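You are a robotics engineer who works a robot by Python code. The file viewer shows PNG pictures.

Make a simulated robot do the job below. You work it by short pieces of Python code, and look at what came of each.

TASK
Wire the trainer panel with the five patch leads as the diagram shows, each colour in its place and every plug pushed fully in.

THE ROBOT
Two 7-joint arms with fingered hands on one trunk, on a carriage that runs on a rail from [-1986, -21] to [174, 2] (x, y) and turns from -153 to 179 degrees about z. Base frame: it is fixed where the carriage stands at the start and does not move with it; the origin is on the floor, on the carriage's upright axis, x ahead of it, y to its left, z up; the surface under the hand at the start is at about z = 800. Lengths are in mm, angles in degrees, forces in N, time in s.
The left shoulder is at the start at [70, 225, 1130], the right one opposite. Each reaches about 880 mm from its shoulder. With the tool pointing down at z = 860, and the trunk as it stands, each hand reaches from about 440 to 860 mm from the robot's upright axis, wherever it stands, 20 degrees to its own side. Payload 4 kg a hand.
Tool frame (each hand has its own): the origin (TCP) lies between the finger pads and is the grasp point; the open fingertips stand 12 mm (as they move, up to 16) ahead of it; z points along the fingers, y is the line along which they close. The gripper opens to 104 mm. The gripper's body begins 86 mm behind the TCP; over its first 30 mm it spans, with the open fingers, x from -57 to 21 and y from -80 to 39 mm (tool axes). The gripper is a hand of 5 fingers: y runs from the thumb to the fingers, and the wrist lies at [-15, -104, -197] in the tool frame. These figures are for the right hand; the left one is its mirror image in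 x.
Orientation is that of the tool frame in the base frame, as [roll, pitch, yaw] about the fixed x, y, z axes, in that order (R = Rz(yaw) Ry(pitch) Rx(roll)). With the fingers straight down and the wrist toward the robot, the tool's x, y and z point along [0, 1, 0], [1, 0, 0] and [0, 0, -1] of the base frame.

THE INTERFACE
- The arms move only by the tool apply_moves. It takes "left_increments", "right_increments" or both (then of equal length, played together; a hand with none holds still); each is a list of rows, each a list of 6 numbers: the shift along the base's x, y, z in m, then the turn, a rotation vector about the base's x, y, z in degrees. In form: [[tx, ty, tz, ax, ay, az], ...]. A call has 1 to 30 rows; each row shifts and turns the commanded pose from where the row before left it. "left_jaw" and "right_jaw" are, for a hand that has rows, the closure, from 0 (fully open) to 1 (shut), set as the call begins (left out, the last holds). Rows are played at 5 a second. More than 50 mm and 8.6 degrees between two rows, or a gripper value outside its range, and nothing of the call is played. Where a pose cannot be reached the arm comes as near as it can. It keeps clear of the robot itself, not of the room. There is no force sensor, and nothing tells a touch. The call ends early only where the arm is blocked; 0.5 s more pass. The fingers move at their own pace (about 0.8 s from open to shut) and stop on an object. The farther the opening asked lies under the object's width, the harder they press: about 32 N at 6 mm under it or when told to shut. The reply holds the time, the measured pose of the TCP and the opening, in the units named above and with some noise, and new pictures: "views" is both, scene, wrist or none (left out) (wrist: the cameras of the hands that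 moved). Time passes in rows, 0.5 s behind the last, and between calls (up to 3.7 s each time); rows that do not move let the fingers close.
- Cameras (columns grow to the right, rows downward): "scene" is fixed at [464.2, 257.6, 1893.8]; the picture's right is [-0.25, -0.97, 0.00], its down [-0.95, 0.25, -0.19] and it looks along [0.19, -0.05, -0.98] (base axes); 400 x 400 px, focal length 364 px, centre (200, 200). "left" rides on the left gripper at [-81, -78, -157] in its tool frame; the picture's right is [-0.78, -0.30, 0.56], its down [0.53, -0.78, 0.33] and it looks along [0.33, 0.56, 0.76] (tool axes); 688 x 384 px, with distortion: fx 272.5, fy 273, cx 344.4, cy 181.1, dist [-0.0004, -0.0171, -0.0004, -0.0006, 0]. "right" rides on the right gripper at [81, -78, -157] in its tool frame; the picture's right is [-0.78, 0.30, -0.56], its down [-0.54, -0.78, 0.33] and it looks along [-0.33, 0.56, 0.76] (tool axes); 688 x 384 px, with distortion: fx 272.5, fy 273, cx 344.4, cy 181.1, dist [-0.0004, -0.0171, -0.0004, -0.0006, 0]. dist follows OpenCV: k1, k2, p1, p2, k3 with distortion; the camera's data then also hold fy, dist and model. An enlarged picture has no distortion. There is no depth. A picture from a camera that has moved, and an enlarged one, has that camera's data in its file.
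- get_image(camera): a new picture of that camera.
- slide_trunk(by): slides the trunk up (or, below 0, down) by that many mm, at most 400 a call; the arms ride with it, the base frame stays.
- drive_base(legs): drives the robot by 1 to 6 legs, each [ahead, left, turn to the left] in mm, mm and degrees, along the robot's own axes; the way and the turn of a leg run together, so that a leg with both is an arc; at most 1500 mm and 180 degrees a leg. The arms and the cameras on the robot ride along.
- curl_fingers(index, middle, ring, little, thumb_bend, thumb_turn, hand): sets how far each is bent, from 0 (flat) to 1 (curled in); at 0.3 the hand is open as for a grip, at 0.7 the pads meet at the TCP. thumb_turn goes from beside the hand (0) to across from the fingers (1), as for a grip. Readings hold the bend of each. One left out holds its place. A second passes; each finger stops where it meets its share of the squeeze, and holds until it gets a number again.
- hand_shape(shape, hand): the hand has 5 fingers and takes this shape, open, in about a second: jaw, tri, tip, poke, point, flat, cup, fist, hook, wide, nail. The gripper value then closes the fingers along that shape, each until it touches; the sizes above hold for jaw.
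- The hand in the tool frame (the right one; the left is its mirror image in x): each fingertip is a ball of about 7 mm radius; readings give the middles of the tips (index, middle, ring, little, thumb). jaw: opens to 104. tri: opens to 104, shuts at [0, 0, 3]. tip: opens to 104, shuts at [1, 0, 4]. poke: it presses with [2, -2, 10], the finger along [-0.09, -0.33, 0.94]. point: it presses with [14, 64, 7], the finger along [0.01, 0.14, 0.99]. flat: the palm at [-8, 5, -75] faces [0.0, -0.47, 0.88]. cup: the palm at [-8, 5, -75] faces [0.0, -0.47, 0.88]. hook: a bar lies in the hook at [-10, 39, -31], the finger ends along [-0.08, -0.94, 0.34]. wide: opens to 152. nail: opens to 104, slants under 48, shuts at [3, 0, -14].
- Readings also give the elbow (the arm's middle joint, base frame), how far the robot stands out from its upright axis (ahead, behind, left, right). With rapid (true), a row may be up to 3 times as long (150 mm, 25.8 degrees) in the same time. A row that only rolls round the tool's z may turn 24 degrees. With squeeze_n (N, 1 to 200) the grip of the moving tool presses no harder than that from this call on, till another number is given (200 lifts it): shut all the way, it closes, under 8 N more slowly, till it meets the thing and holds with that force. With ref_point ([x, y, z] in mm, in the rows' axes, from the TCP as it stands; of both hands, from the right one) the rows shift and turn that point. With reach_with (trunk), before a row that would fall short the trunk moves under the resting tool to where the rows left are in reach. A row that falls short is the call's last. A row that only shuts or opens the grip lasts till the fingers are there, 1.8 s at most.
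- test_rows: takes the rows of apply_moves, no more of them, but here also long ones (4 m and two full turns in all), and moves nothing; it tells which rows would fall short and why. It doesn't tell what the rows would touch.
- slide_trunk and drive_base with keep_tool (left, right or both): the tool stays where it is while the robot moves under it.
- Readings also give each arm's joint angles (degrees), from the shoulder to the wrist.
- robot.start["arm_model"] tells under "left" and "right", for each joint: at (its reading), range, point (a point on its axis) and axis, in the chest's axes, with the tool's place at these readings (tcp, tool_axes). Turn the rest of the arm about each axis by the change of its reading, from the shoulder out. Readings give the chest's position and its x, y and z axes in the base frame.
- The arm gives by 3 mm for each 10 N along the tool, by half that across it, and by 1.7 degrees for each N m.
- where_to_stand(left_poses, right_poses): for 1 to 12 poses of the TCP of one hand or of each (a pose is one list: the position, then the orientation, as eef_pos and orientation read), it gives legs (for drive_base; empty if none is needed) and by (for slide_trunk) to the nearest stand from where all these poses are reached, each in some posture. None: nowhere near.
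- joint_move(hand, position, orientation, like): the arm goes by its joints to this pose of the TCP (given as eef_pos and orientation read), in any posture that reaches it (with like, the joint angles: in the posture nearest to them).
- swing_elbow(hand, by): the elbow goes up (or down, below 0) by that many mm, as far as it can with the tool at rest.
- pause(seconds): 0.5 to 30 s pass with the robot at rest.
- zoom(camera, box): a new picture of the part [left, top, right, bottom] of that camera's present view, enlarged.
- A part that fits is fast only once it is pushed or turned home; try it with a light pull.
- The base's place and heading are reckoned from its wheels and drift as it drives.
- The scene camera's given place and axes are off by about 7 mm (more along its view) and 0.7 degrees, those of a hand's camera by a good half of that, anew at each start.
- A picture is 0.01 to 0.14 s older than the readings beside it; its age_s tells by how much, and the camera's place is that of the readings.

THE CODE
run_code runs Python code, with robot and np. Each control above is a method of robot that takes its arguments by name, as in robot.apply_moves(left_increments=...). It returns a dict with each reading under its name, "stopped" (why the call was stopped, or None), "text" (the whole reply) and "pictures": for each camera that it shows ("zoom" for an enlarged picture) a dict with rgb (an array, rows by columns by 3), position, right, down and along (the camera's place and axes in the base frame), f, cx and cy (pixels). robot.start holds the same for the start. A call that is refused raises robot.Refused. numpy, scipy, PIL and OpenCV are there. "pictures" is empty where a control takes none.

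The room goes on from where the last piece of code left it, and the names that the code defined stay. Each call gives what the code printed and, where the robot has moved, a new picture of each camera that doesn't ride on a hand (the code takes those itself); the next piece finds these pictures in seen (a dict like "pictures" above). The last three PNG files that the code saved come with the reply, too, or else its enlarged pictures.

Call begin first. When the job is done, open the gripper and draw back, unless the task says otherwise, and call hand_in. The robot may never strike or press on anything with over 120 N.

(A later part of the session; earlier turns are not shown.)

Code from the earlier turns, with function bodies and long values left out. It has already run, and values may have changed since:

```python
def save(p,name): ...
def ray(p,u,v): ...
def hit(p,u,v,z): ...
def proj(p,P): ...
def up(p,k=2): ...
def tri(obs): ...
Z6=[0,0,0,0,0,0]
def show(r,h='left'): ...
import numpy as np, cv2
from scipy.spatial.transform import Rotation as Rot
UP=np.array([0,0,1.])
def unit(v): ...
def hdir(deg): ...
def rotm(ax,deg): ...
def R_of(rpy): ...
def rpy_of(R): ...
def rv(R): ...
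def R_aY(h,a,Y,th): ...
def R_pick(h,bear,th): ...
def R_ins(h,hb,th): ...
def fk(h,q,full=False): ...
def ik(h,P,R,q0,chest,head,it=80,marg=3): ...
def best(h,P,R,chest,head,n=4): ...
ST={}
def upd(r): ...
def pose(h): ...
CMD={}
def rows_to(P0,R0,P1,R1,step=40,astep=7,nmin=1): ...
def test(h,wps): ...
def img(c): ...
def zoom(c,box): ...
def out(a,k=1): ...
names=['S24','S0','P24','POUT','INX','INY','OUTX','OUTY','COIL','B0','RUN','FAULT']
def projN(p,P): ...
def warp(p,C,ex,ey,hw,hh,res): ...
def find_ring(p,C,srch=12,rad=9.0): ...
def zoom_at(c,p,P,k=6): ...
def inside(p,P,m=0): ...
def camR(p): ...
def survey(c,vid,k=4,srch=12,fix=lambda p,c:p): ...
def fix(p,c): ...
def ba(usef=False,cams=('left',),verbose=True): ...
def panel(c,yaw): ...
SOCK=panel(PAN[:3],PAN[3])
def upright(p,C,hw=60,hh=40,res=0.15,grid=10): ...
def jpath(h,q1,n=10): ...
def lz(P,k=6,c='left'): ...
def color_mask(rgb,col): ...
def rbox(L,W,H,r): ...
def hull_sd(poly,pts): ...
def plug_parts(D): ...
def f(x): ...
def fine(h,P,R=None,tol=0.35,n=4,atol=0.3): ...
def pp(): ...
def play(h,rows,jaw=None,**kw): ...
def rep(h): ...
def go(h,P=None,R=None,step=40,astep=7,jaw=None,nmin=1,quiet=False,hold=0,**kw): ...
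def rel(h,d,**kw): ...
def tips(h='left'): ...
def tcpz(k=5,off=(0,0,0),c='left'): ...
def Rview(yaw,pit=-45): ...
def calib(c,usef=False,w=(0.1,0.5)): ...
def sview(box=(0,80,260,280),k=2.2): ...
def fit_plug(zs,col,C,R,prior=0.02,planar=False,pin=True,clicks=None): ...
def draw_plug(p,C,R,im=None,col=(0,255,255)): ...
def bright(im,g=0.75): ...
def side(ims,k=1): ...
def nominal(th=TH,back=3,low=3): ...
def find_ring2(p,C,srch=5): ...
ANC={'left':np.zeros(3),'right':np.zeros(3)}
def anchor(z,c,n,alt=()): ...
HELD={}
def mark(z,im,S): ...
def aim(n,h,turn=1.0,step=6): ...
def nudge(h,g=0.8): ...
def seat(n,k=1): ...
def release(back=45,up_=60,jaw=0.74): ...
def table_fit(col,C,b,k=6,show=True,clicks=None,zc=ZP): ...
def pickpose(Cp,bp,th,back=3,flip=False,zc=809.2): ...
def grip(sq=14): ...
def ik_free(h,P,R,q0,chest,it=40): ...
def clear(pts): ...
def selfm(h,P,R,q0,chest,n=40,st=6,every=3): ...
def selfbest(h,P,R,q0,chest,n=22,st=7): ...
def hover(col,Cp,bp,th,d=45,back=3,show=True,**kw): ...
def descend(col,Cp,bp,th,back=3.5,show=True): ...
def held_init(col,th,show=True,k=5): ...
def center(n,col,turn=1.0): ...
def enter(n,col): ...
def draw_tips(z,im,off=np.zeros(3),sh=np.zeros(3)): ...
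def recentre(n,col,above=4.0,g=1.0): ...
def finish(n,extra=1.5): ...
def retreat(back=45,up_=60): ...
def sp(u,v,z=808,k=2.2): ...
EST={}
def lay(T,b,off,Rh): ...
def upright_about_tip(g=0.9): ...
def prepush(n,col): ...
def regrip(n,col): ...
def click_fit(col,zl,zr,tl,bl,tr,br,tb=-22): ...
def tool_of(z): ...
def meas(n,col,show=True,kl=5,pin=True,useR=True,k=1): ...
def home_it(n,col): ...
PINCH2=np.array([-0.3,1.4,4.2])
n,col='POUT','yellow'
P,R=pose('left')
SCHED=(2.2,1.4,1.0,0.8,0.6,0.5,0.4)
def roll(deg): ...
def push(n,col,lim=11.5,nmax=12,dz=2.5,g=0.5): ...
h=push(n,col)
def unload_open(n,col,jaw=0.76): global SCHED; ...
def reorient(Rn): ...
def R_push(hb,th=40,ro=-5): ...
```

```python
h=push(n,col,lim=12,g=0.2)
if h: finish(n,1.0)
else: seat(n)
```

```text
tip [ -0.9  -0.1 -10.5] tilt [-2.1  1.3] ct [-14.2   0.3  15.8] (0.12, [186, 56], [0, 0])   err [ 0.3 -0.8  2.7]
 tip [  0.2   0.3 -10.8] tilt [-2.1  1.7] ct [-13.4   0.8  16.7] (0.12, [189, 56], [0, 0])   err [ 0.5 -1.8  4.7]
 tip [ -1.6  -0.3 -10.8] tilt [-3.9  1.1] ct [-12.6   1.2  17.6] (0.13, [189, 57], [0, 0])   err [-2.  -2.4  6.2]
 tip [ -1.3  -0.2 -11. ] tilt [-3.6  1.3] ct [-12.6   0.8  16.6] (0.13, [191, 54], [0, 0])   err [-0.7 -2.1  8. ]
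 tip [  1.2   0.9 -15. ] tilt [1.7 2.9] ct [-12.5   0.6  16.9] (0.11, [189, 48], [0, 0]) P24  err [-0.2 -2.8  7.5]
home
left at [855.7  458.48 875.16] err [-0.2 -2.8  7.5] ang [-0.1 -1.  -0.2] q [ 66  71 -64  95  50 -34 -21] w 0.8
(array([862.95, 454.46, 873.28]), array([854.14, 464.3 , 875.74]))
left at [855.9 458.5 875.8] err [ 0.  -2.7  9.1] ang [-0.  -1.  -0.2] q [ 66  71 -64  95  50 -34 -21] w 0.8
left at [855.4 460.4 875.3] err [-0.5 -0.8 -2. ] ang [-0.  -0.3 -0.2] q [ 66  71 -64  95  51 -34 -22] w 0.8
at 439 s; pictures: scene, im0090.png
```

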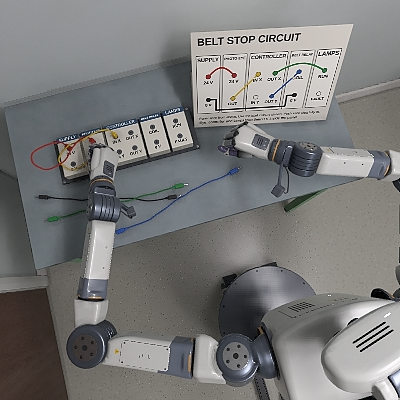

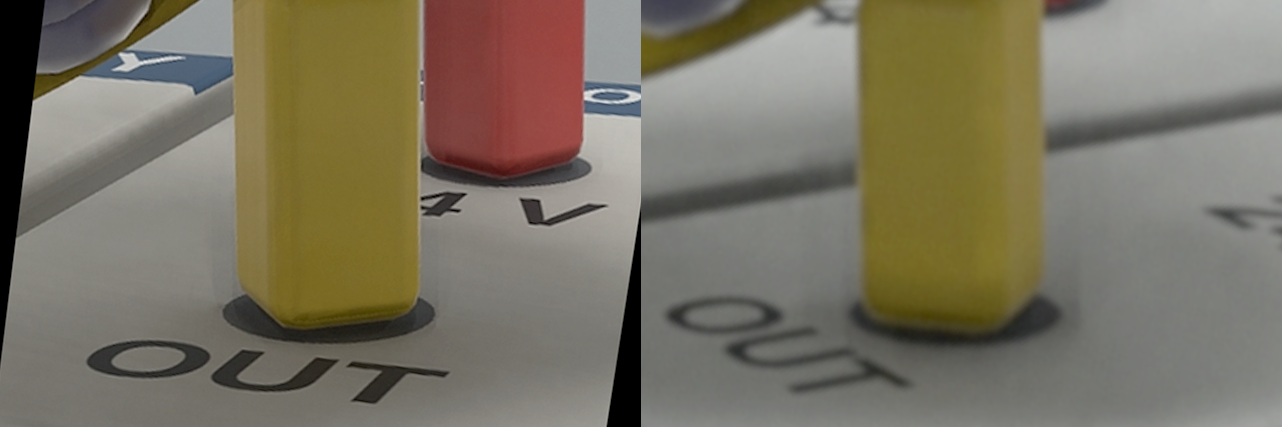

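```python
retreat()
p1=fix(img('left'),'left');out(bright(p1['rgb']),1.5)
go('right',[720,-20,1000],Rview(45,-30))
go('left',[700,420,1020],R_pick('left',-100,0))
go('left',[680,640,1020],R_pick('left',-90,10))
ps=sview((10,90,250,260))
```

```text
left at [808.8 422.6 957.6] err [-0.3 -1.1 -0.7] ang [-0.  -0.2 -0.1] q [ 72  75 -58 108  54 -49 -19] w 27.1
right at [719.6 -20.3 999.3] err [-0.4 -0.3 -0.7] ang [ 0.4 -0.  -0.4] q [ 93  47 -76 119  62 -46  42] w 0.1
left at [ 699.6  419.  1019.9] err [-0.4 -1.  -0.1] ang [-0.2 -0.3  0.2] q [ 85  73 -48  98  84 -91  13] w 27.1
left at [ 680.2  639.8 1020.1] err [ 0.2 -0.2  0.1] ang [ 0.2 -0.1  0.3] q [ 86  75 -42  58  85 -94 -15] w 27.1
at 448 s; pictures: scene, im0091.png, im0092.png
```

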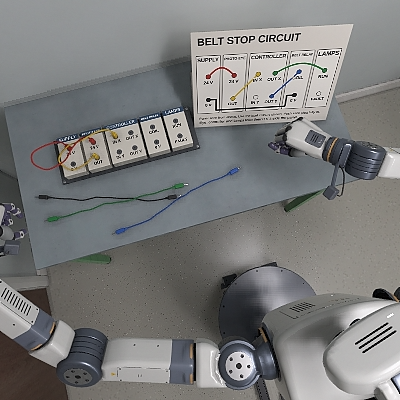

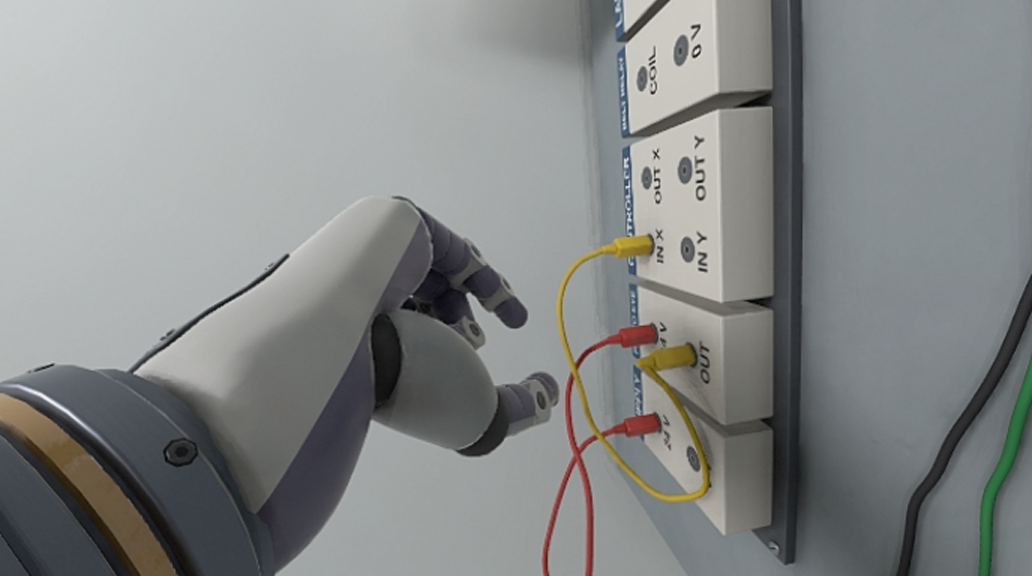

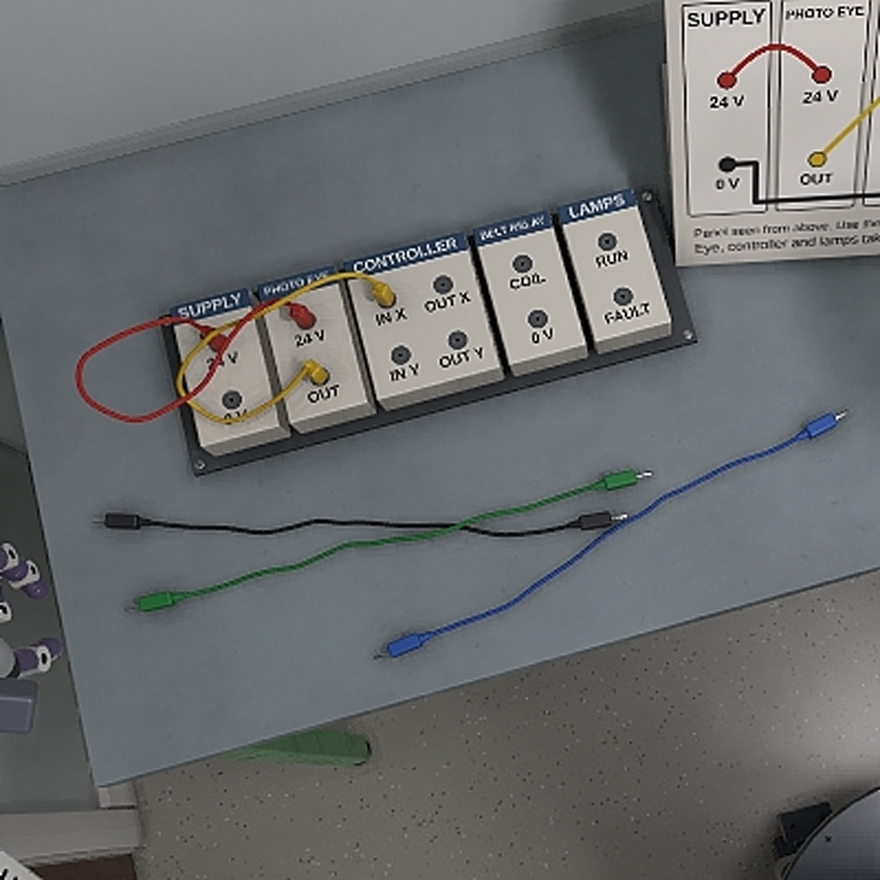

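```python
go('left',[700,420,1030],R_pick('left',-100,20))
go('left',[740,300,1000],R_pick('left',-110,50),hold=2)
pl=fix(img('left'),'left');out(pl,2)
p2=fix(zoom('scene',[170,10,290,150]),'scene');out(p2,1.5)
```

```text
left at [ 699.   419.1 1029.7] err [-1.  -0.9 -0.3] ang [ 0.1 -0.   0.1] q [ 76  72 -38  88  98 -90  14] w 27.1
left at [738.2 298.6 999.7] err [-1.8 -1.4 -0.3] ang [ 0.4 -0.1  0.2] q [ 65  60 -35  81 116 -81  17] w 27.1
at 451 s; pictures: scene, im0093.png, im0094.png
```

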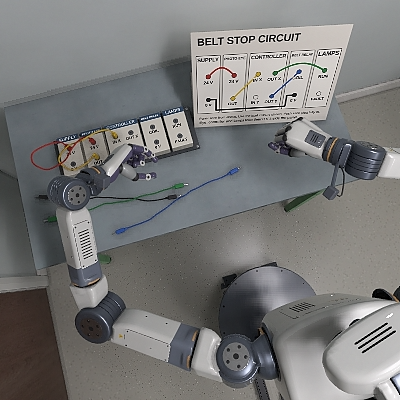

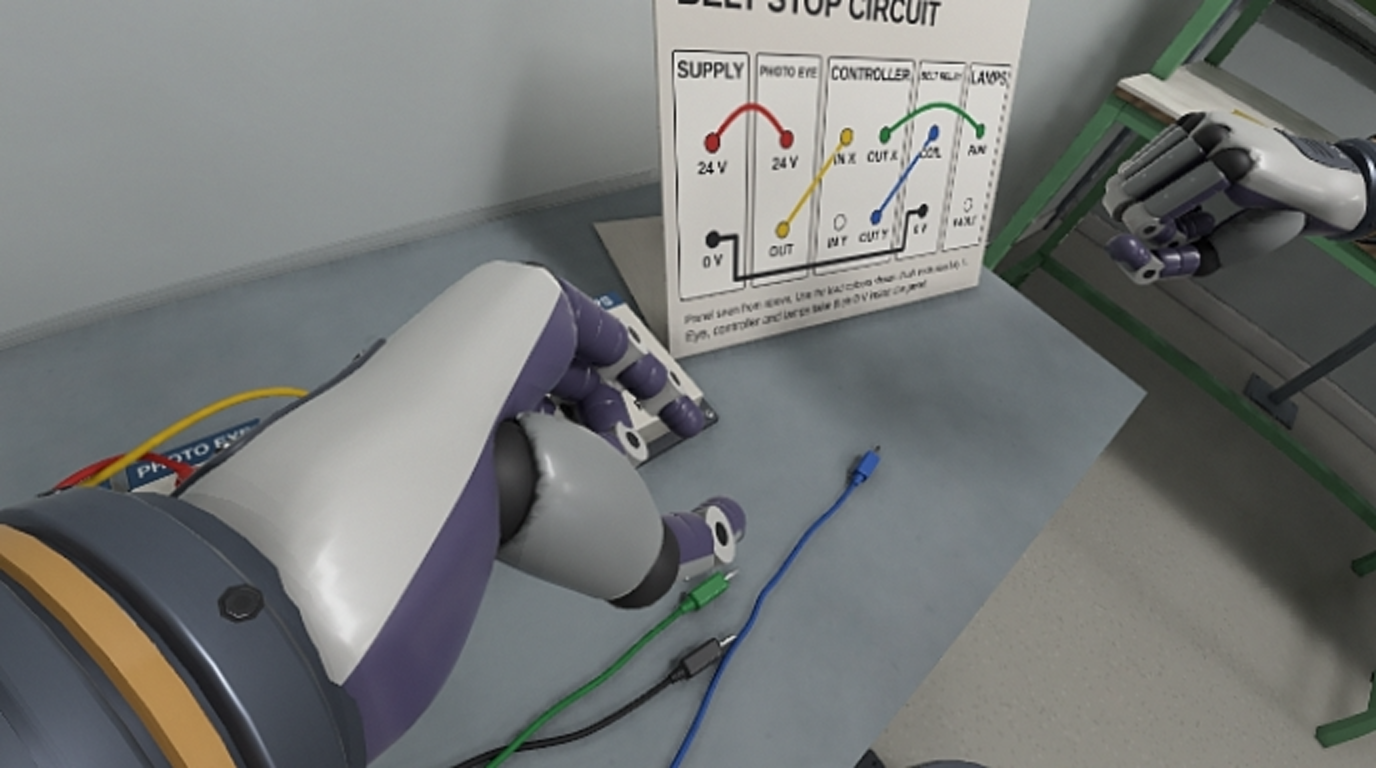

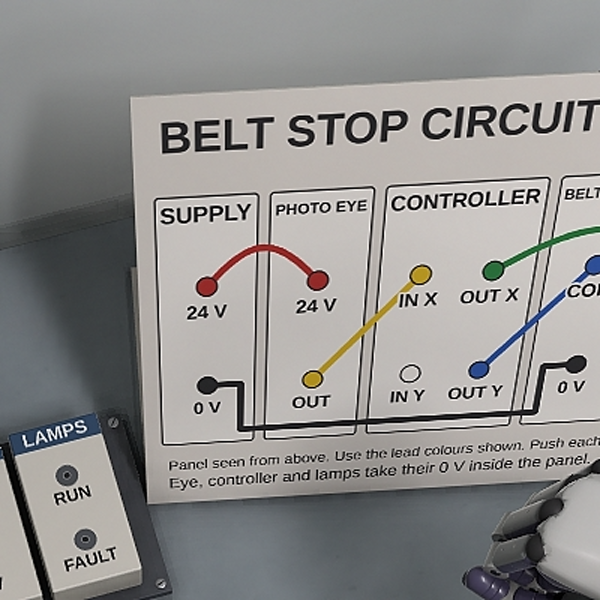

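```python
pts=[]
for a,b in [((672,358),(148,503)),((712,142),(207,286)),((713,239),(207,385)),((876,217),(479,370)),((885,134),(493,270))]:
    X,e=tri([(pl,a[0]/2,a[1]/2),(p2,b[0]/1.5,b[1]/1.5)]);pts.append(X);print(X,e)
pts=np.array(pts);BC=pts.mean(0);BN=np.linalg.svd(pts-BC)[2][2];BN*=np.sign(BN[2]);print(BN)
def onboard(p,u,v):
    o,d=ray(p,u,v);return o+d*((BC-o)@BN)/(d@BN)
print('TL',onboard(p2,132/1.5,97/1.5),'BL',onboard(p2,148/1.5,503/1.5),'BR',onboard(pl,978/2,286/2))
TH=43
Cp,bp=hover('green',*EST['gR'],TH,50,jaw=0.78)
```

```text
[892.25 150.37 806.35] [0.57, 0.57]
[970.09  89.05 954.22] [0.08, 0.08]
[932.82  97.   889.44] [0.17, 0.17]
[895.32 -88.86 888.37] [0.12, 0.12]
[932.39 -96.02 954.34] [0.11, 0.11]
[-0.84  0.17  0.51]
TL [1041.32  119.23 1062.26] BL [892.81 150.51 806.43] BR [ 808.35 -260.92  802.33]
left at [703.1 263.6 855.9] err [ 0.1 -1.1  0.3] ang [-0.  -0.1  0.2] q [ 41  75 -39 110 101 -45  31] w 22.5
green [721.18 245.96 806.3 ] -92.7 (0.16, [128], [9])
at 453 s; pictures: scene, im0095.png
```

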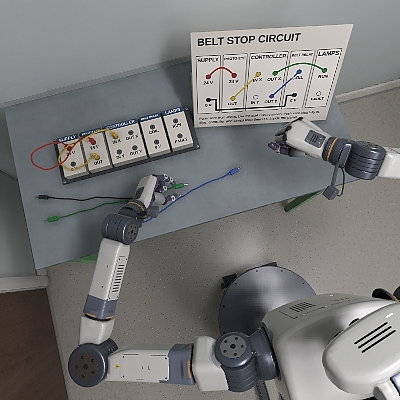

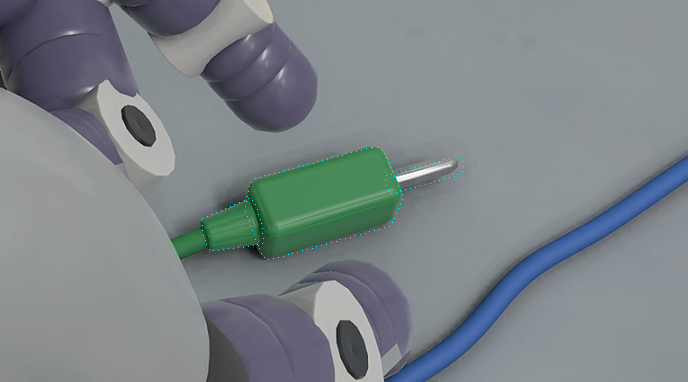

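```python
def pick(col,Cp,bp,th=43,back=3,sq=20,show=True):
    Cp,bp=descend(col,Cp,bp,th,back=back,show=False)
    rel('left',[0,0,-0.7],step=2,hold=1,quiet=True);print(tips())
    grip(sq);rel('left',[0,0,30],step=8,hold=1);print(ST['left_fingertips'][0],ST['left_fingertips'][4])
    global SCHED
    s=SCHED;SCHED=(5,3,2,1.2,0.7,0.5,0.4);held_init(col,th,show);SCHED=s
SCHED=(5,3,2,1.2,0.7,0.5,0.4)
pick('green',Cp,bp)
```

```text
green [722.53 245.13 806.3 ] -92.0 (0.15, [183], [16])
left at [721.1 249.9 812.5] err [-0.6  0.7  0.9] ang [0.  0.3 0.4] q [ 40  70 -43 108  92 -41  36] w 22.7
(array([739.1 , 246.78, 809.63]), array([701.74, 248.56, 810.41])) [35.8, -7.7, -61.8]
(array([739.1 , 246.89, 809.62]), array([701.74, 248.66, 810.41]))
closed 16.6 (array([733.9 , 245.44, 808.75]), array([709.15, 247.15, 809.8 ]))
left at [720.8 247.2 849.9] err [-0.9 -2.  -0. ] ang [0.1 0.4 0.3] q [ 44  71 -42 109  93 -45  39] w 11.9
[-1.2, 11.5, 3.4] [0.1, -11.6, 2.2]
held [0.74 2.55 6.69] theta 21.8 side -12.0 (0.11, [136], [14])
at 462 s; pictures: scene, im0096.png
```

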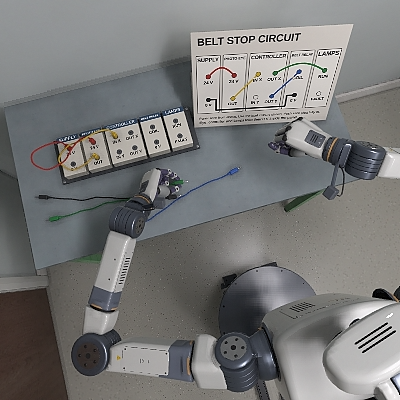

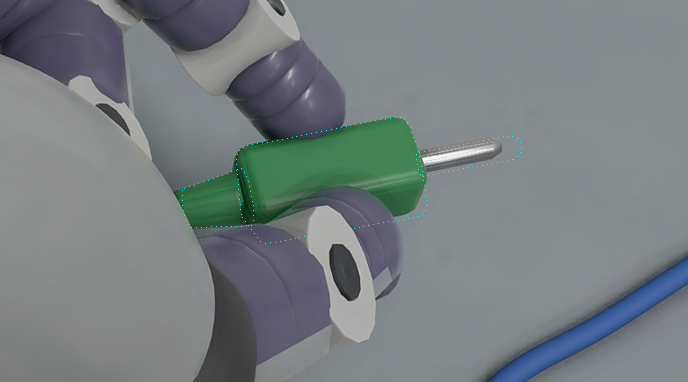

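```python
def set_nominal(th=42):
    HELD['c']=np.array([0,2.3,9.8]);HELD['r']=nominal(th)[1]
set_nominal(39)
Rh=R_pick('left',-90,40)
path=[((720,300,950),Rh),((720,390,1060),Rh),((715,450,1150),Rh),((705,440,1240),Rh),((680,250,1240),Rh),((665,80,1230),R_pick('left',-85,40))]
print(test('left',path+[((670,110,1090),R_pick('left',-85,40))]))
RB=((680,-170,960),Rview(55,-45));print(test('right',[RB]))
for P,R in path[:4]: go('left',P,R,step=15,astep=4)
```

```text
every row is in reach
left fingertips at the last pose, as now bent (base frame): [[682.0, 110.0, 1088.0], [665.0, 155.0, 1129.0], [660.0, 172.0, 1124.0], [659.0, 184.0, 1120.0], [659.0, 109.0, 1088.0]]
every row is in reach
right fingertips at the last pose, as now bent (base frame): [[650.0, -204.0, 999.0], [663.0, -213.0, 998.0], [671.0, -226.0, 1000.0], [680.0, -235.0, 1003.0], [664.0, -159.0, 988.0]]
left at [721.  300.2 949.4] err [ 1.   0.2 -0.6] ang [ 0.2 -0.1  0.3] q [ 56  74 -36 105  99 -62  40] w 11.9
left at [ 719.8  389.  1061.2] err [-0.2 -1.   1.2] ang [ 0.2 -0.2  0.2] q [ 72  70 -31  86 103 -84  31] w 11.9
left at [ 715.4  448.8 1149.5] err [ 0.4 -1.2 -0.5] ang [ 0.1 -0.1  0.4] q [  93   61  -32   64   95 -102   24] w 11.9
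left at [ 705.2  440.  1239.3] err [ 0.2  0.  -0.7] ang [0.2 0.  0.3] q [ 113   52  -38   49   88 -110   23] w 11.9
at 470 s; pictures: scene
```

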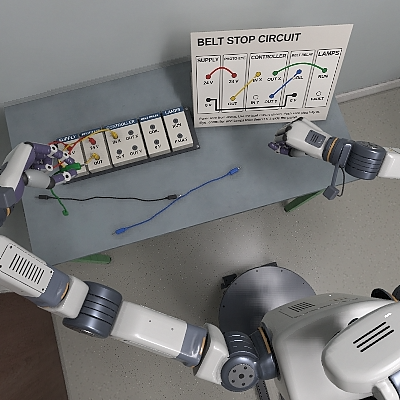

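```python
go('right',*RB)
def blob(p,col,near,rad=60):
    m=color_mask(p['rgb'],col);d=cv2.distanceTransform(m,cv2.DIST_L2,5);u,v=projN(p,near)[0]
    k=np.linalg.norm(near-p['position'])/p['f'];yy,xx=np.mgrid[:m.shape[0],:m.shape[1]]
    core=(d>3.6/k)&(np.hypot(xx-u,yy-v)<rad/k)
    return None if not core.any() else (xx[core].mean()+0.5,yy[core].mean()+0.5)
def find_tail(col,show=False):
    g=pose('left')[0]+[0,70,-340];obs=[]
    for c,k in(('scene',3.5),('right',3)):
        z=lz(g,k,c);b=blob(z,col,g,130)
        if show: out(z)
        if b is None: print('not seen in',c);return None
        obs.append((z,*b))
    X,e=tri(obs);print('tail',X,e,'off',X-pose('left')[0]);return X
for i in range(3):
    upd(robot.pause(seconds=1.3));find_tail('green',i==2)
```

```text
right at [ 680.  -169.9  959.1] err [ 0.   0.1 -0.9] ang [ 0.2  0.3 -0.1] q [ 67  80 -62 123 130 -19 -41] w 0.1
tail [753.36 520.66 887.69] [48.0, 48.0] off [  47.96   80.36 -351.11]
tail [751.92 528.38 897.61] [49.3, 49.3] off [  46.42   88.08 -341.19]
tail [760.7  529.82 881.4 ] [46.39, 46.39] off [  55.2    89.52 -357.4 ]
at 480 s; pictures: scene, im0097.png, im0098.png
```

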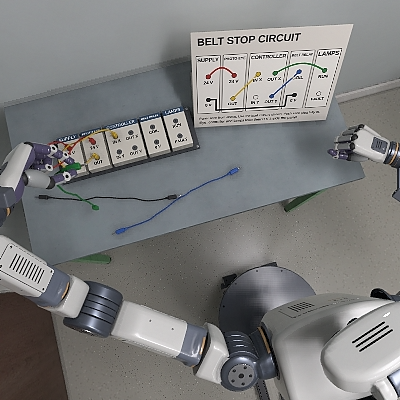

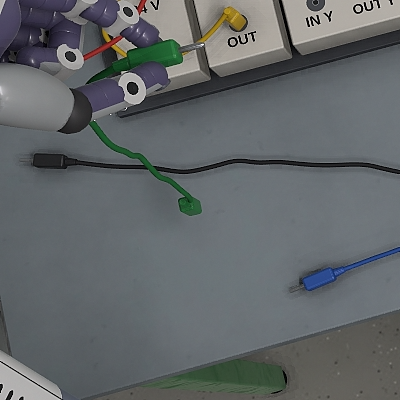

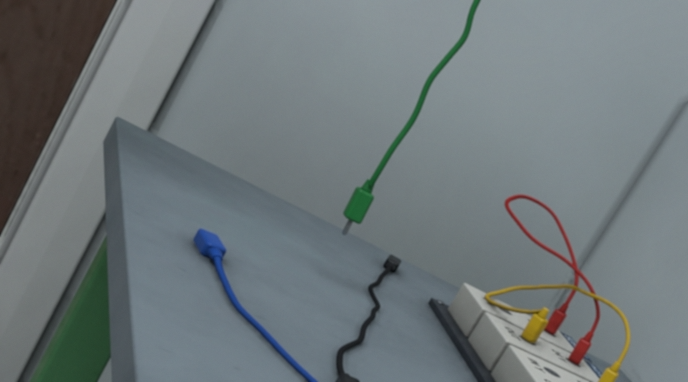

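```python
def blob(p,col,near,rad=60):
    m=color_mask(p['rgb'],col);d=cv2.distanceTransform(m,cv2.DIST_L2,5);u,v=projN(p,near)[0]
    k=np.linalg.norm(near-p['position'])/p['f'];yy,xx=np.mgrid[:m.shape[0],:m.shape[1]]
    u2,v2=projN(p,pose('left')[0])[0]
    core=(d>3.8/k)&(np.hypot(xx-u,yy-v)<rad/k)&(np.hypot(xx-u2,yy-v2)>60/k)
    return None if not core.any() else (xx[core].mean()+0.5,yy[core].mean()+0.5)
Xs=[]
for i in range(4):
    upd(robot.pause(seconds=0.85));Xs.append(find_tail('green'))
```

```text
tail [708.83 517.42 876.56] [0.82, 0.82] off [   3.33   77.12 -362.24]
tail [704.54 522.61 880.31] [0.01, 0.01] off [  -0.86   82.31 -358.49]
tail [697.93 506.04 880.71] [0.99, 0.99] off [  -7.57   65.74 -358.09]
tail [701.92 487.19 878.51] [1.41, 1.41] off [  -3.58   46.99 -360.29]
at 488 s; pictures: scene, 1151_zoom.png, 1154_zoom.png, 1156_zoom.png
```

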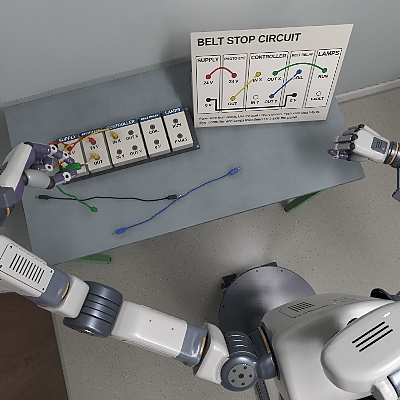

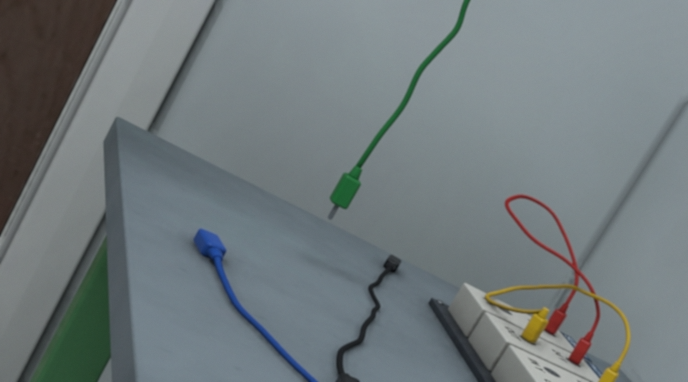

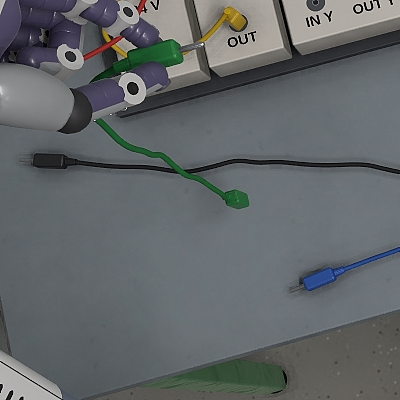

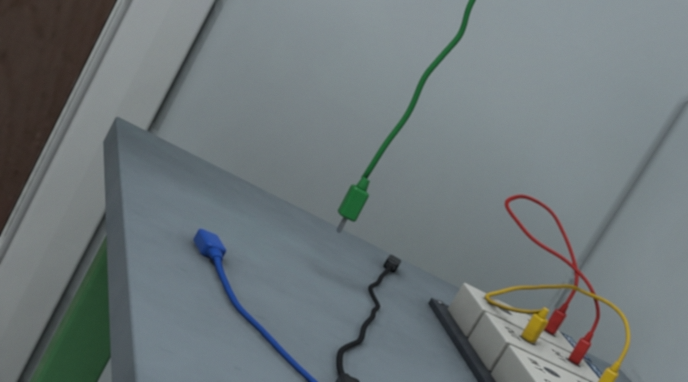

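```python
def smooth(h,P,R=None,n=30):
    P0,R0=CMD[h];R=R0 if R is None else R;d=np.array(P,float)-P0;w=rv(R@R0.T)
    t=np.linspace(0,1,n+1);s=np.diff(t-np.sin(2*np.pi*t)/(2*np.pi))
    play(h,[list(d*k/1000)+list(w*k) for k in s]);rep(h)
def lay(T,b,off,Rh,wait=6):
    tipP=np.array([T[0],T[1],800])+28*hdir(b);P0=tipP+[0,0,28]-off;D=-hdir(b)
    smooth('left',P0+[0,0,35],Rh);upd(robot.pause(seconds=wait))
    go('left',P0-[0,0,3],Rh,step=5,quiet=True,hold=2)
    go('left',P0-[0,0,20]+D*35,Rh,step=6,quiet=True)
    go('left',P0-[0,0,70]+D*70,Rh,step=8,hold=2)
OFF=np.array([-3,66,-360.])
lay((668,135),-105,OFF,Rh)
out(img('right'))
```

```text
left at [ 663.1   41.4 1223.5] err [-0.7 -0.6  0.5] ang [0.2 0.  0.4] q [107  30 -45  96  85 -96  83] w 11.9
left at [ 680.7  109.  1117.6] err [-1.2 -0.6 -0.4] ang [0.1 0.  0.2] q [ 90  44 -42 110  85 -88  78] w 10.9
at 509 s; pictures: scene, im0099.png
```

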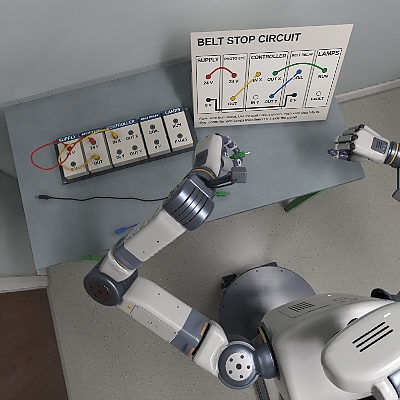

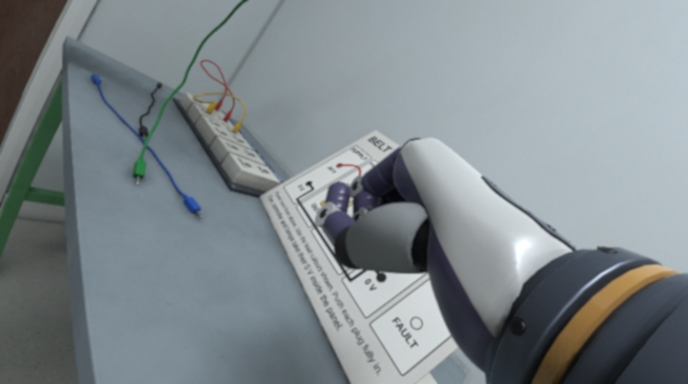

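```python
S=SOCK['RUN']
path=[((750,190,1060),R_pick('left',-100,25)),((820,215,990),R_ins('left',55,70)),(S+[-25,5,85],R_ins('left',32,42)),(S+[-10,0,70],R_ins('left',26,40))]
print(test('left',path+[(S+[0,0,15],R_ins('left',26,34))]))
for P,R in path: go('left',P,R,step=12,astep=5)
RV=((750,0,925),Rview(45,-42));print(test('right',[RV]))
go('right',*RV,hold=2)
SCHED=(4,2.5,1.5,1.0,0.6,0.5,0.4)
meas('RUN','green',kl=4)
out(img('right'),1.5)
```

```text
every row is in reach
left fingertips at the last pose, as now bent (base frame): [[921.0, 196.0, 855.0], [875.0, 187.0, 896.0], [876.0, 190.0, 915.0], [879.0, 192.0, 927.0], [910.0, 215.0, 855.0]]
left at [ 749.   188.7 1060. ] err [-1.  -1.3  0. ] ang [ 0.1 -0.1  0.1] q [ 87  47 -46  95  85 -88  44] w 12.3
left at [821.  213.4 989. ] err [ 1.  -1.6 -1. ] ang [ 0.2 -0.4  0.3] q [ 89  40 -60  92  64 -86   4] w 12.3
left at [890.1 209.3 925.5] err [ 1.2 -0.3 -1.3] ang [ 0.  -0.6 -0.2] q [ 81  43 -69  95  49 -59 -20] w 12.3
left at [903.8 203.6 912.4] err [-0.1 -1.   0.6] ang [-0.1 -0.3 -0. ] q [ 80  43 -69  92  52 -52 -28] w 12.4
every row is in reach
right fingertips at the last pose, as now bent (base frame): [[716.0, -27.0, 965.0], [726.0, -37.0, 964.0], [733.0, -52.0, 966.0], [739.0, -63.0, 969.0], [737.0, 14.0, 953.0]]
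right at [749.5  -0.8 924.1] err [-0.5 -0.8 -0.9] ang [ 0.4  0.3 -0. ] q [ 64  43 -63 118  35 -37  42] w 0.1
 tip [-6.2 -0.2 36.9] tilt [-6.2 -1.4] ct [-0.7  1.2  7.7] (0.18, [115, 64], [26, 28])   err [ 1.2 -1.2 -0.1]
at 519 s; pictures: scene, im0100.png, im0101.png
```

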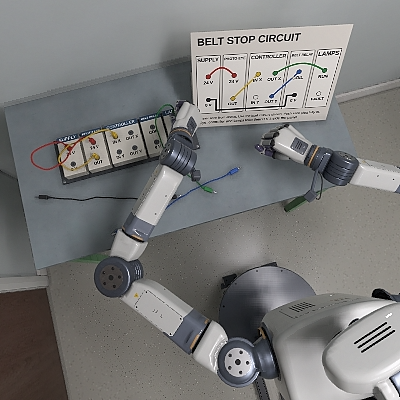

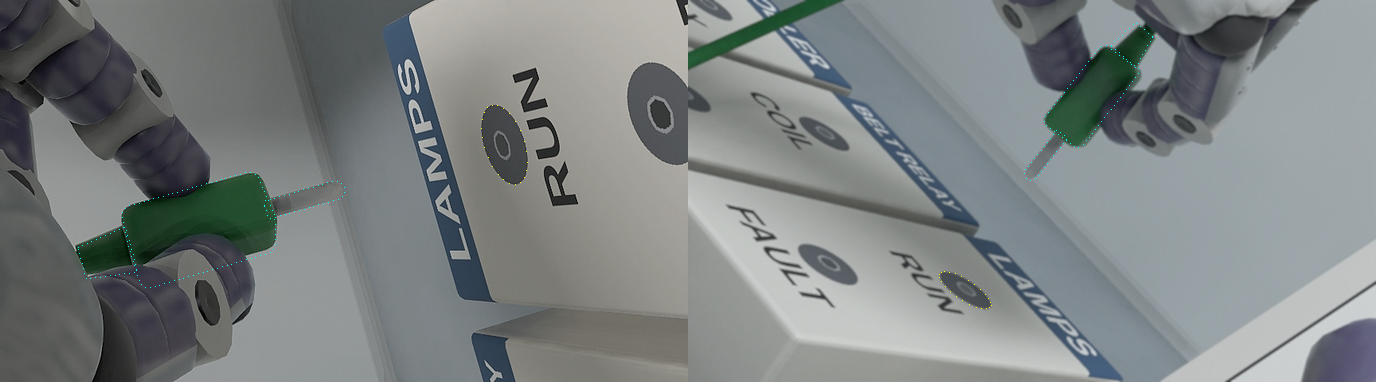

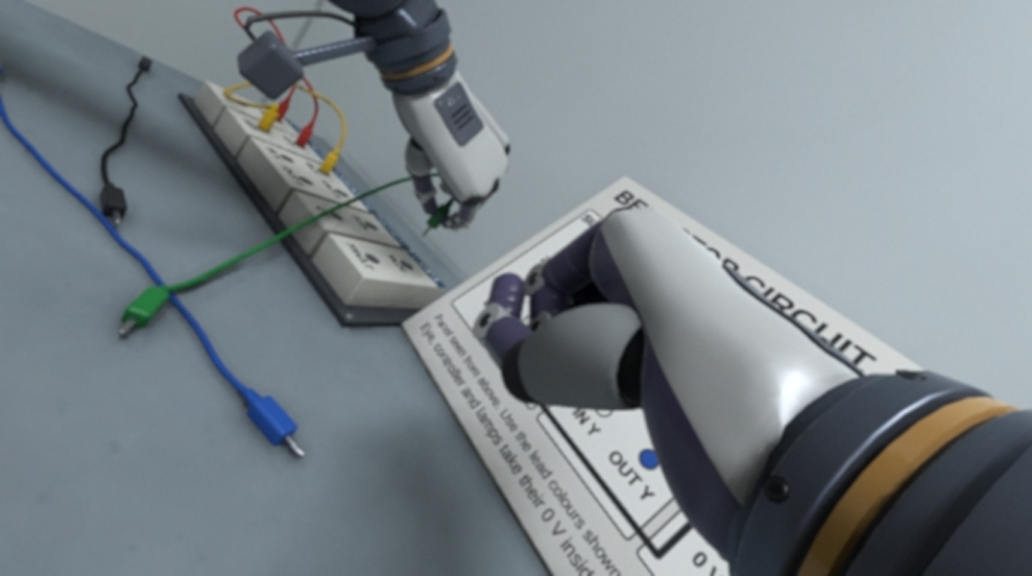

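```python
SCHED=(2.2,1.4,1.0,0.8,0.6,0.5,0.4)
n,col='RUN','green'
ok=center(n,col);print(ok)
if ok: enter(n,col)
rep('left')
z=lz(SOCK[n]+[0,-40,25],2.5);out(bright(z['rgb']))
```

```text
tip [ 2.  -1.3 11.1] tilt [ 1.9 -0.5] ct [-0.6  1.6  8.7] (0.17, [132, 41], [29, 28])   err [0.4 0.5 0.5]
 tip [-0.6 -0.   2.3] tilt [ 0.  -1.7] ct [-0.9  1.5  8.8] (0.16, [168, 48], [26, 28])   err [ 0.5 -0.9 -0.2]
True
 tip [-0.3  0.7 -3.6] tilt [-1.4 -0.2] ct [-0.8  1.3  8.5] (0.13, [161, 45], [0, 0])   err [ 1.7 -0.7  1.4]
left at [908.   203.36 872.84] err [ 1.7 -0.7  1.4] ang [-0.2 -0.4  0.2] q [ 72  44 -69  95  37 -45 -21] w 12.7
at 523 s; pictures: scene, im0102.png, im0103.png
```

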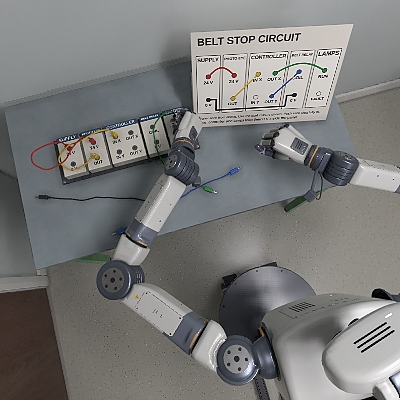

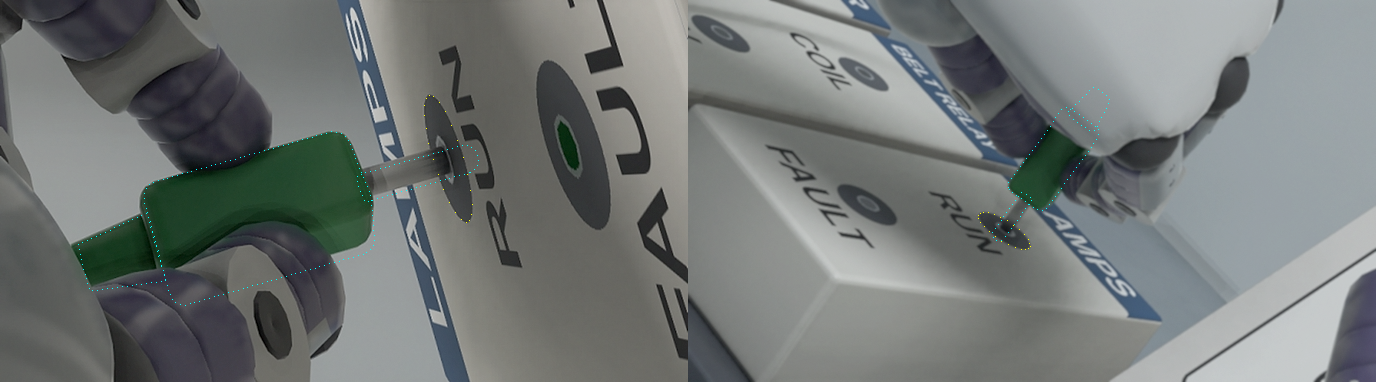

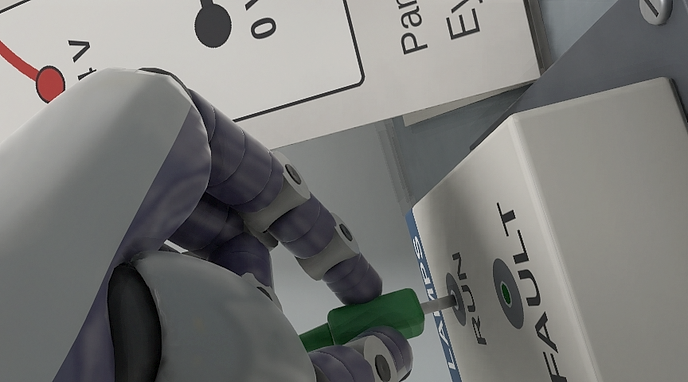

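```python
def neck(n,col,hb,th=40,ro=-5):
    unload_open(n,col,0.78)
    recentre(n,col,above=12);reorient(R_push(hb,th,ro));meas(n,col,False,kl=4,pin=False)
    recentre(n,col,above=17.5)
    P,R=pose('left');d=np.array([SOCK[n][0],SOCK[n][1],0])-(P+ANC['left']+R@PINCH2)*[1,1,0]
    if np.linalg.norm(d)>1.2: recentre(n,col,above=17.5,g=0.5)
    play('left',[Z6]*2,jaw=0.87,squeeze_n=8);play('left',[Z6],jaw=1.0,squeeze_n=8);play('left',[Z6]*2);meas(n,col,False,kl=4,pin=False);print(tips(),ST['left_width'])
def wedge(n,col,lim=6.5):
    if not prepush(n,col): return False
    for i in range(3):
        ez=(pose('left')[0]-CMD['left'][0])[2]
        if HELD['tip'][2]<-9.3 or ez>lim-1.5: break
        rel('left',[0,0,-2.5],step=1.5,hold=2,quiet=True);meas(n,col,False,kl=5,pin=False)
    return True
ok=wedge(n,col)
if ok:
    neck(n,col,26);meas(n,col,True,kl=4,pin=False)
else: seat(n)
```

```text
tip [ 0.1  0.5 -4.7] tilt [1.3 0.9] ct [0.5 2.1 8.9] (0.11, [103, 34], [0, 0])   err [-0.6 -1.6  0.8]
 tip [ 0.6  0.6 -7.5] tilt [1.5 1.4] ct [0.5 2.1 8.7] (0.13, [105, 30], [0, 0])   err [-0.2 -1.   2. ]
 tip [ 0.6  0.5 -8.4] tilt [1.7 0.7] ct [0.2 1.5 7.4] (0.14, [107, 33], [0, 0])   err [ 0.8 -0.8  3.2]
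 tip [ 0.8  0.6 -9.2] tilt [0.5 1.8] ct [0.4 1.5 7.1] (0.11, [107, 30], [0, 0])   err [ 1.9 -0.9  5.4]
 tip [ 0.9  0.7 -9.2] tilt [-1.2 -0.7] ct [-1.3  1.4  9.1] (0.12, [151, 47], [0, 0])   err [ 1.2 -0.3 -0.1]
 recentre by [1.72 0.4  8.45]
 tip [ 0.1  0.7 -9.1] tilt [-2.2 -0.5] ct [-8.4  0.9 13.3] (0.15, [153, 64], [0, 0])   err [-0.4 -0.6 -0.6]
 tip [ 0.3  0.7 -9. ] tilt [-1.3 -0.3] ct [-8.3  1.2 14.9] (0.17, [139, 84], [0, 0])   err [-1.3  0.8  0.5]
 recentre by [ 2.37 -0.43  4.57]
 tip [ 1.1  0.7 -9.1] tilt [ 0.3 -0.4] ct [-13.2  -1.6  15.2] (0.18, [149, 83], [0, 0])   err [ 0.3 -0.6  0.5]
 recentre by [-1.35  0.47  0.38]
 tip [ 0.5  0.7 -9.1] tilt [-1.1 -0.5] ct [-12.8  -0.8  15.9] (0.17, [152, 83], [0, 0])   err [-0.  -0.3  0.7]
 tip [-0.6  0.7 -8.9] tilt [-3.4  2. ] ct [-13.6   0.2  15.7] (0.15, [113, 76], [0, 0])   err [-0.1 -0.3  0.8]
(array([916.35, 195.35, 880.24]), array([908.52, 212.75, 879.05])) 13.7
 tip [-0.   0.7 -9. ] tilt [-2.5  2.1] ct [-13.5   0.3  15.9] (0.15, [113, 78], [0, 0])   err [-0.1 -0.3  0.8]
at 538 s; pictures: scene, im0104.png
```

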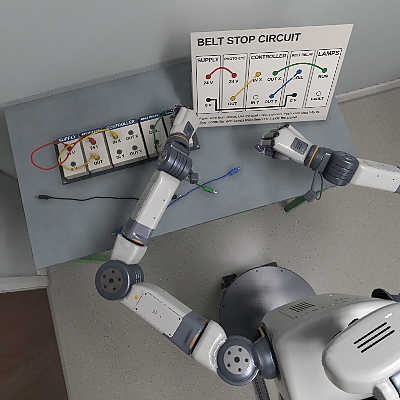

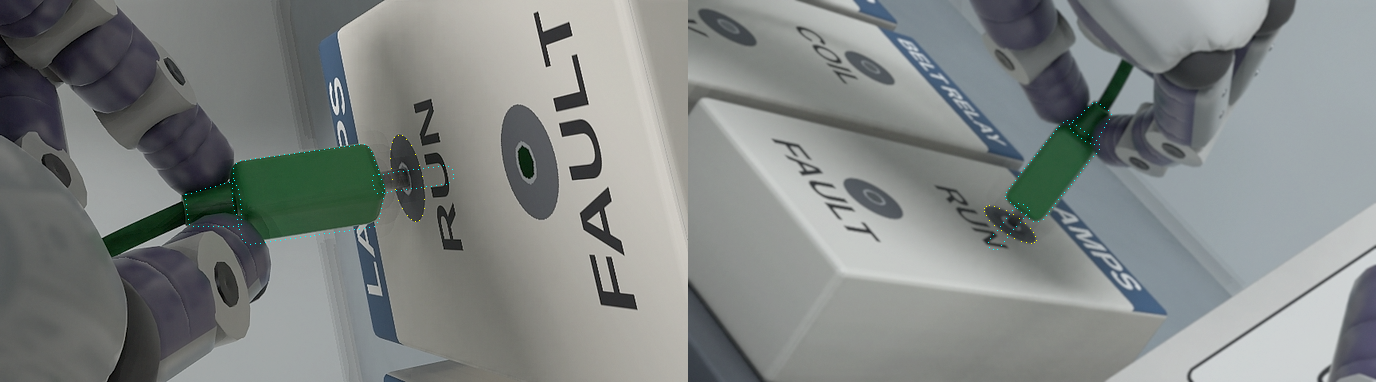

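```python
h=push(n,col,lim=12,g=0.3)
if h: finish(n,1.0)
else: seat(n)
```

```text
tip [-0.6  0.4 -9. ] tilt [-3.2  1.6] ct [-12.9   0.7  16. ] (0.2, [141, 80], [0, 0])   err [-0.7 -0.5  2.2]
 tip [-0.4  0.6 -9.2] tilt [-2.1  2.4] ct [-12.4   0.3  15. ] (0.13, [123, 85], [0, 0])   err [ 0.2 -2.   4.4]
 tip [-0.2  0.7 -9.4] tilt [-0.9  2.7] ct [-11.8   0.5  15.7] (0.13, [132, 81], [0, 0])   err [-0.5 -1.3  7.9]
 tip [ -0.    0.7 -10.1] tilt [-0.4  2.2] ct [-11.9   0.3  14.4] (0.12, [129, 80], [0, 0])   err [-0.  -1.2  6.9]
 tip [ -1.    0.6 -17. ] tilt [-2.7 -1. ] ct [-10.    0.4  12.9] (0.14, [60, 45], [0, 0])   err [ 0.8 -1.5  1.3]
home
left at [909.82 205.25 869.37] err [ 0.8 -1.5  1.3] ang [ 0.  -0.4 -0.1] q [ 70  46 -66  93  43 -39 -21] w 12.2
(array([916.46, 195.28, 868.03]), array([906.55, 214.03, 865.07]))
left at [908.2 203.3 867.9] err [-0.8 -3.4  0.9] ang [-0.1 -0.5 -0.1] q [ 69  46 -66  93  43 -39 -21] w 11.0
left at [908.4 203.7 868.4] err [-0.6 -3.  -1. ] ang [ 0.1 -0.1  0.1] q [ 70  46 -66  93  43 -39 -21] w 9.7
at 548 s; pictures: scene, im0105.png
```

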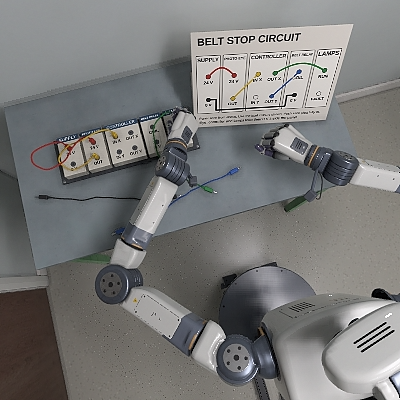

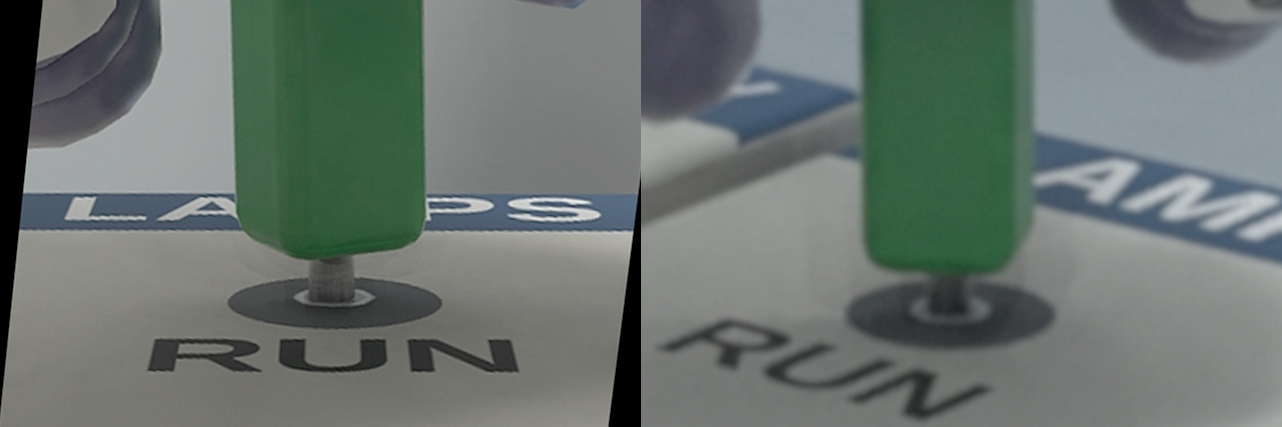

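```python
def measS(n,col,show=False,kl=4.5):
    """plug standing in its socket: try several depths, keep the best"""
    S=SOCK[n];mid=S+[0,0,13];alt=(names[names.index(n)^1],)
    z0=lz(mid,kl);P,R=tool_of(z0);ST['left_eef_pos']=list(P);ST['left_orientation']=list(rpy_of(R))
    zl,a1=anchor(z0,'left',n,alt);zr,a2=anchor(lz(mid,6,'right'),'right',n,alt);zs=[zl,zr];bb=None
    y=unit(HELD['rw'][:,1]*[1,1,0]);r0=np.c_[-UP,y,np.cross(-UP,y)]
    for d in (9.7,14.4):
        c,r,q=fit_plug(zs,col,S+[0,0,28-d],r0,pin=False)
        if bb is None or sum(q[1])>sum(bb[2][1]): bb=(c,r,q)
    c,r,q=bb
    HELD['c']=R.T@(c-ANC['left']-P);HELD['r']=R.T@r;HELD['tip']=c+28*r[:,0]-S;HELD['ax']=r[:,0];HELD['zs']=zs;HELD['cw']=c;HELD['rw']=r
    print(' tipS',HELD['tip'].round(1),'tilt',np.degrees(r[:2,0]).round(1),'ct',HELD['c'].round(1),q[:2],'' if a1==n else a1,'' if a2==n else a2,'err',(P-CMD['left'][0]).round(1),'w',ST['left_width'])
    if show: side([mark(z,bright(draw_plug(z,c,r)),S) for z in zs])
def push(n,col,lim=11.5,nmax=12,dz=2.5,g=0.3,sq=40):
    play('left',[Z6]*3,jaw=1.0,squeeze_n=sq);home=False;measS(n,col)
    for i in range(nmax):
        P,R=pose('left');C,Rm=CMD['left'];ez=(P-C)[2]
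        if ez>lim-0.7: print('force limit');break
        ax=HELD['ax'];w=np.cross(ax,-UP)*g;w*=min(1,np.radians(1.0)/max(1e-9,np.linalg.norm(w)));Rc=Rot.from_rotvec(w).as_matrix()
        piv=SOCK[n]-ANC['left']-[0,0,4]
        go('left',C+(Rc-np.eye(3))@(P-piv)-[0,0,min(dz,lim+0.5-ez)],Rc@Rm,step=1.5,astep=1,hold=2,quiet=True);measS(n,col)
        if HELD['tip'][2]<-12.8: print('home');home=True;break
        if np.linalg.norm(HELD['ax'][:2])>0.1: print('leans');break
        if min(t[2] for t in tips())<SOCK[n][2]+10.5: print('fingers low');break
    rep('left');print(tips());return home
def body(n,col,hb,th=38,ro=-5,above=6.0):
    measS(n,col);reorient(R_push(hb,th,ro));measS(n,col)
    for g in (1,0.5):
        P,R=pose('left');S=SOCK[n];d=np.array([S[0],S[1],HELD['cw'][2]+above])-(P+ANC['left']+R@PINCH2);print(' recentre by',d)
        if np.linalg.norm(d)<1.3: break
        rel('left',d*g,step=2,hold=2,quiet=True);measS(n,col)
    play('left',[Z6]*2,jaw=0.85,squeeze_n=8);play('left',[Z6],jaw=1.0,squeeze_n=8);play('left',[Z6]*2);print(tips())
body(n,col,26)
h=push(n,col,lim=12);seat(n)
```

```text
tipS [  0.5   0.8 -10.6] tilt [ 0.2 -0.5] ct [-5.1  1.7 10.2] (0.15, [150, 99])   err [ 0.1 -1.3  1.8] w 29.2
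 tipS [  0.5   0.7 -10.6] tilt [-0.1 -0.9] ct [-5.6  1.3  8.4] (0.13, [138, 102])   err [ 1.6  0.  -0.8] w 29.1
 recentre by [-0.29 -1.65 -0.75]
 tipS [ -0.2   0.7 -10.6] tilt [-1.9 -0.9] ct [-4.9  0.8  9.6] (0.12, [144, 75])   err [ 1.2 -1.3  1. ] w 29.1
 recentre by [ 0.65 -0.56 -0.96]
(array([915.  , 193.73, 867.15]), array([905.88, 214.6 , 866.63]))
 tipS [ -1.8   0.8 -10.5] tilt [-4.7  1.3] ct [-4.5  1.9  9.8] (0.14, [117, 62])   err [-0.   0.7 -0.1] w 10.2
 tipS [ -1.7   0.8 -10.6] tilt [-4.5  1.3] ct [-4.3  1.8  9.1] (0.13, [113, 61])   err [ 0.9 -0.1  2.1] w 10.1
 tipS [ -1.7   0.8 -10.6] tilt [-3.6  2.2] ct [-3.8  1.8  9.1] (0.14, [114, 55])   err [ 0.6 -1.4  4.6] w 10.0
 tipS [ -1.3   0.8 -10.7] tilt [-1.3  1.4] ct [-3.6  1.8  9.1] (0.12, [111, 59])   err [ 0.1 -2.1  6.9] w 9.4
 tipS [ -1.6   1.  -10.8] tilt [-2.1  2. ] ct [-3.1  2.1  9.4] (0.15, [113, 58])   err [-0.5 -1.3  8.1] w 9.5
 tipS [ -1.2   0.8 -10.9] tilt [-0.8  1.7] ct [-3.   2.1  8.9] (0.15, [116, 52])   err [ 0.  -1.5 11.6] w 9.9
force limit
left at [906.84 204.41 867.41] err [ 0.  -1.5 11.6] ang [-0.  -1.4 -0.2] q [ 67  46 -66  95  35 -38 -18] w 9.9
(array([912.99, 195.91, 866.89]), array([904.14, 213.5 , 865.88]))
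at 558 s; pictures: scene, im0106.png
```

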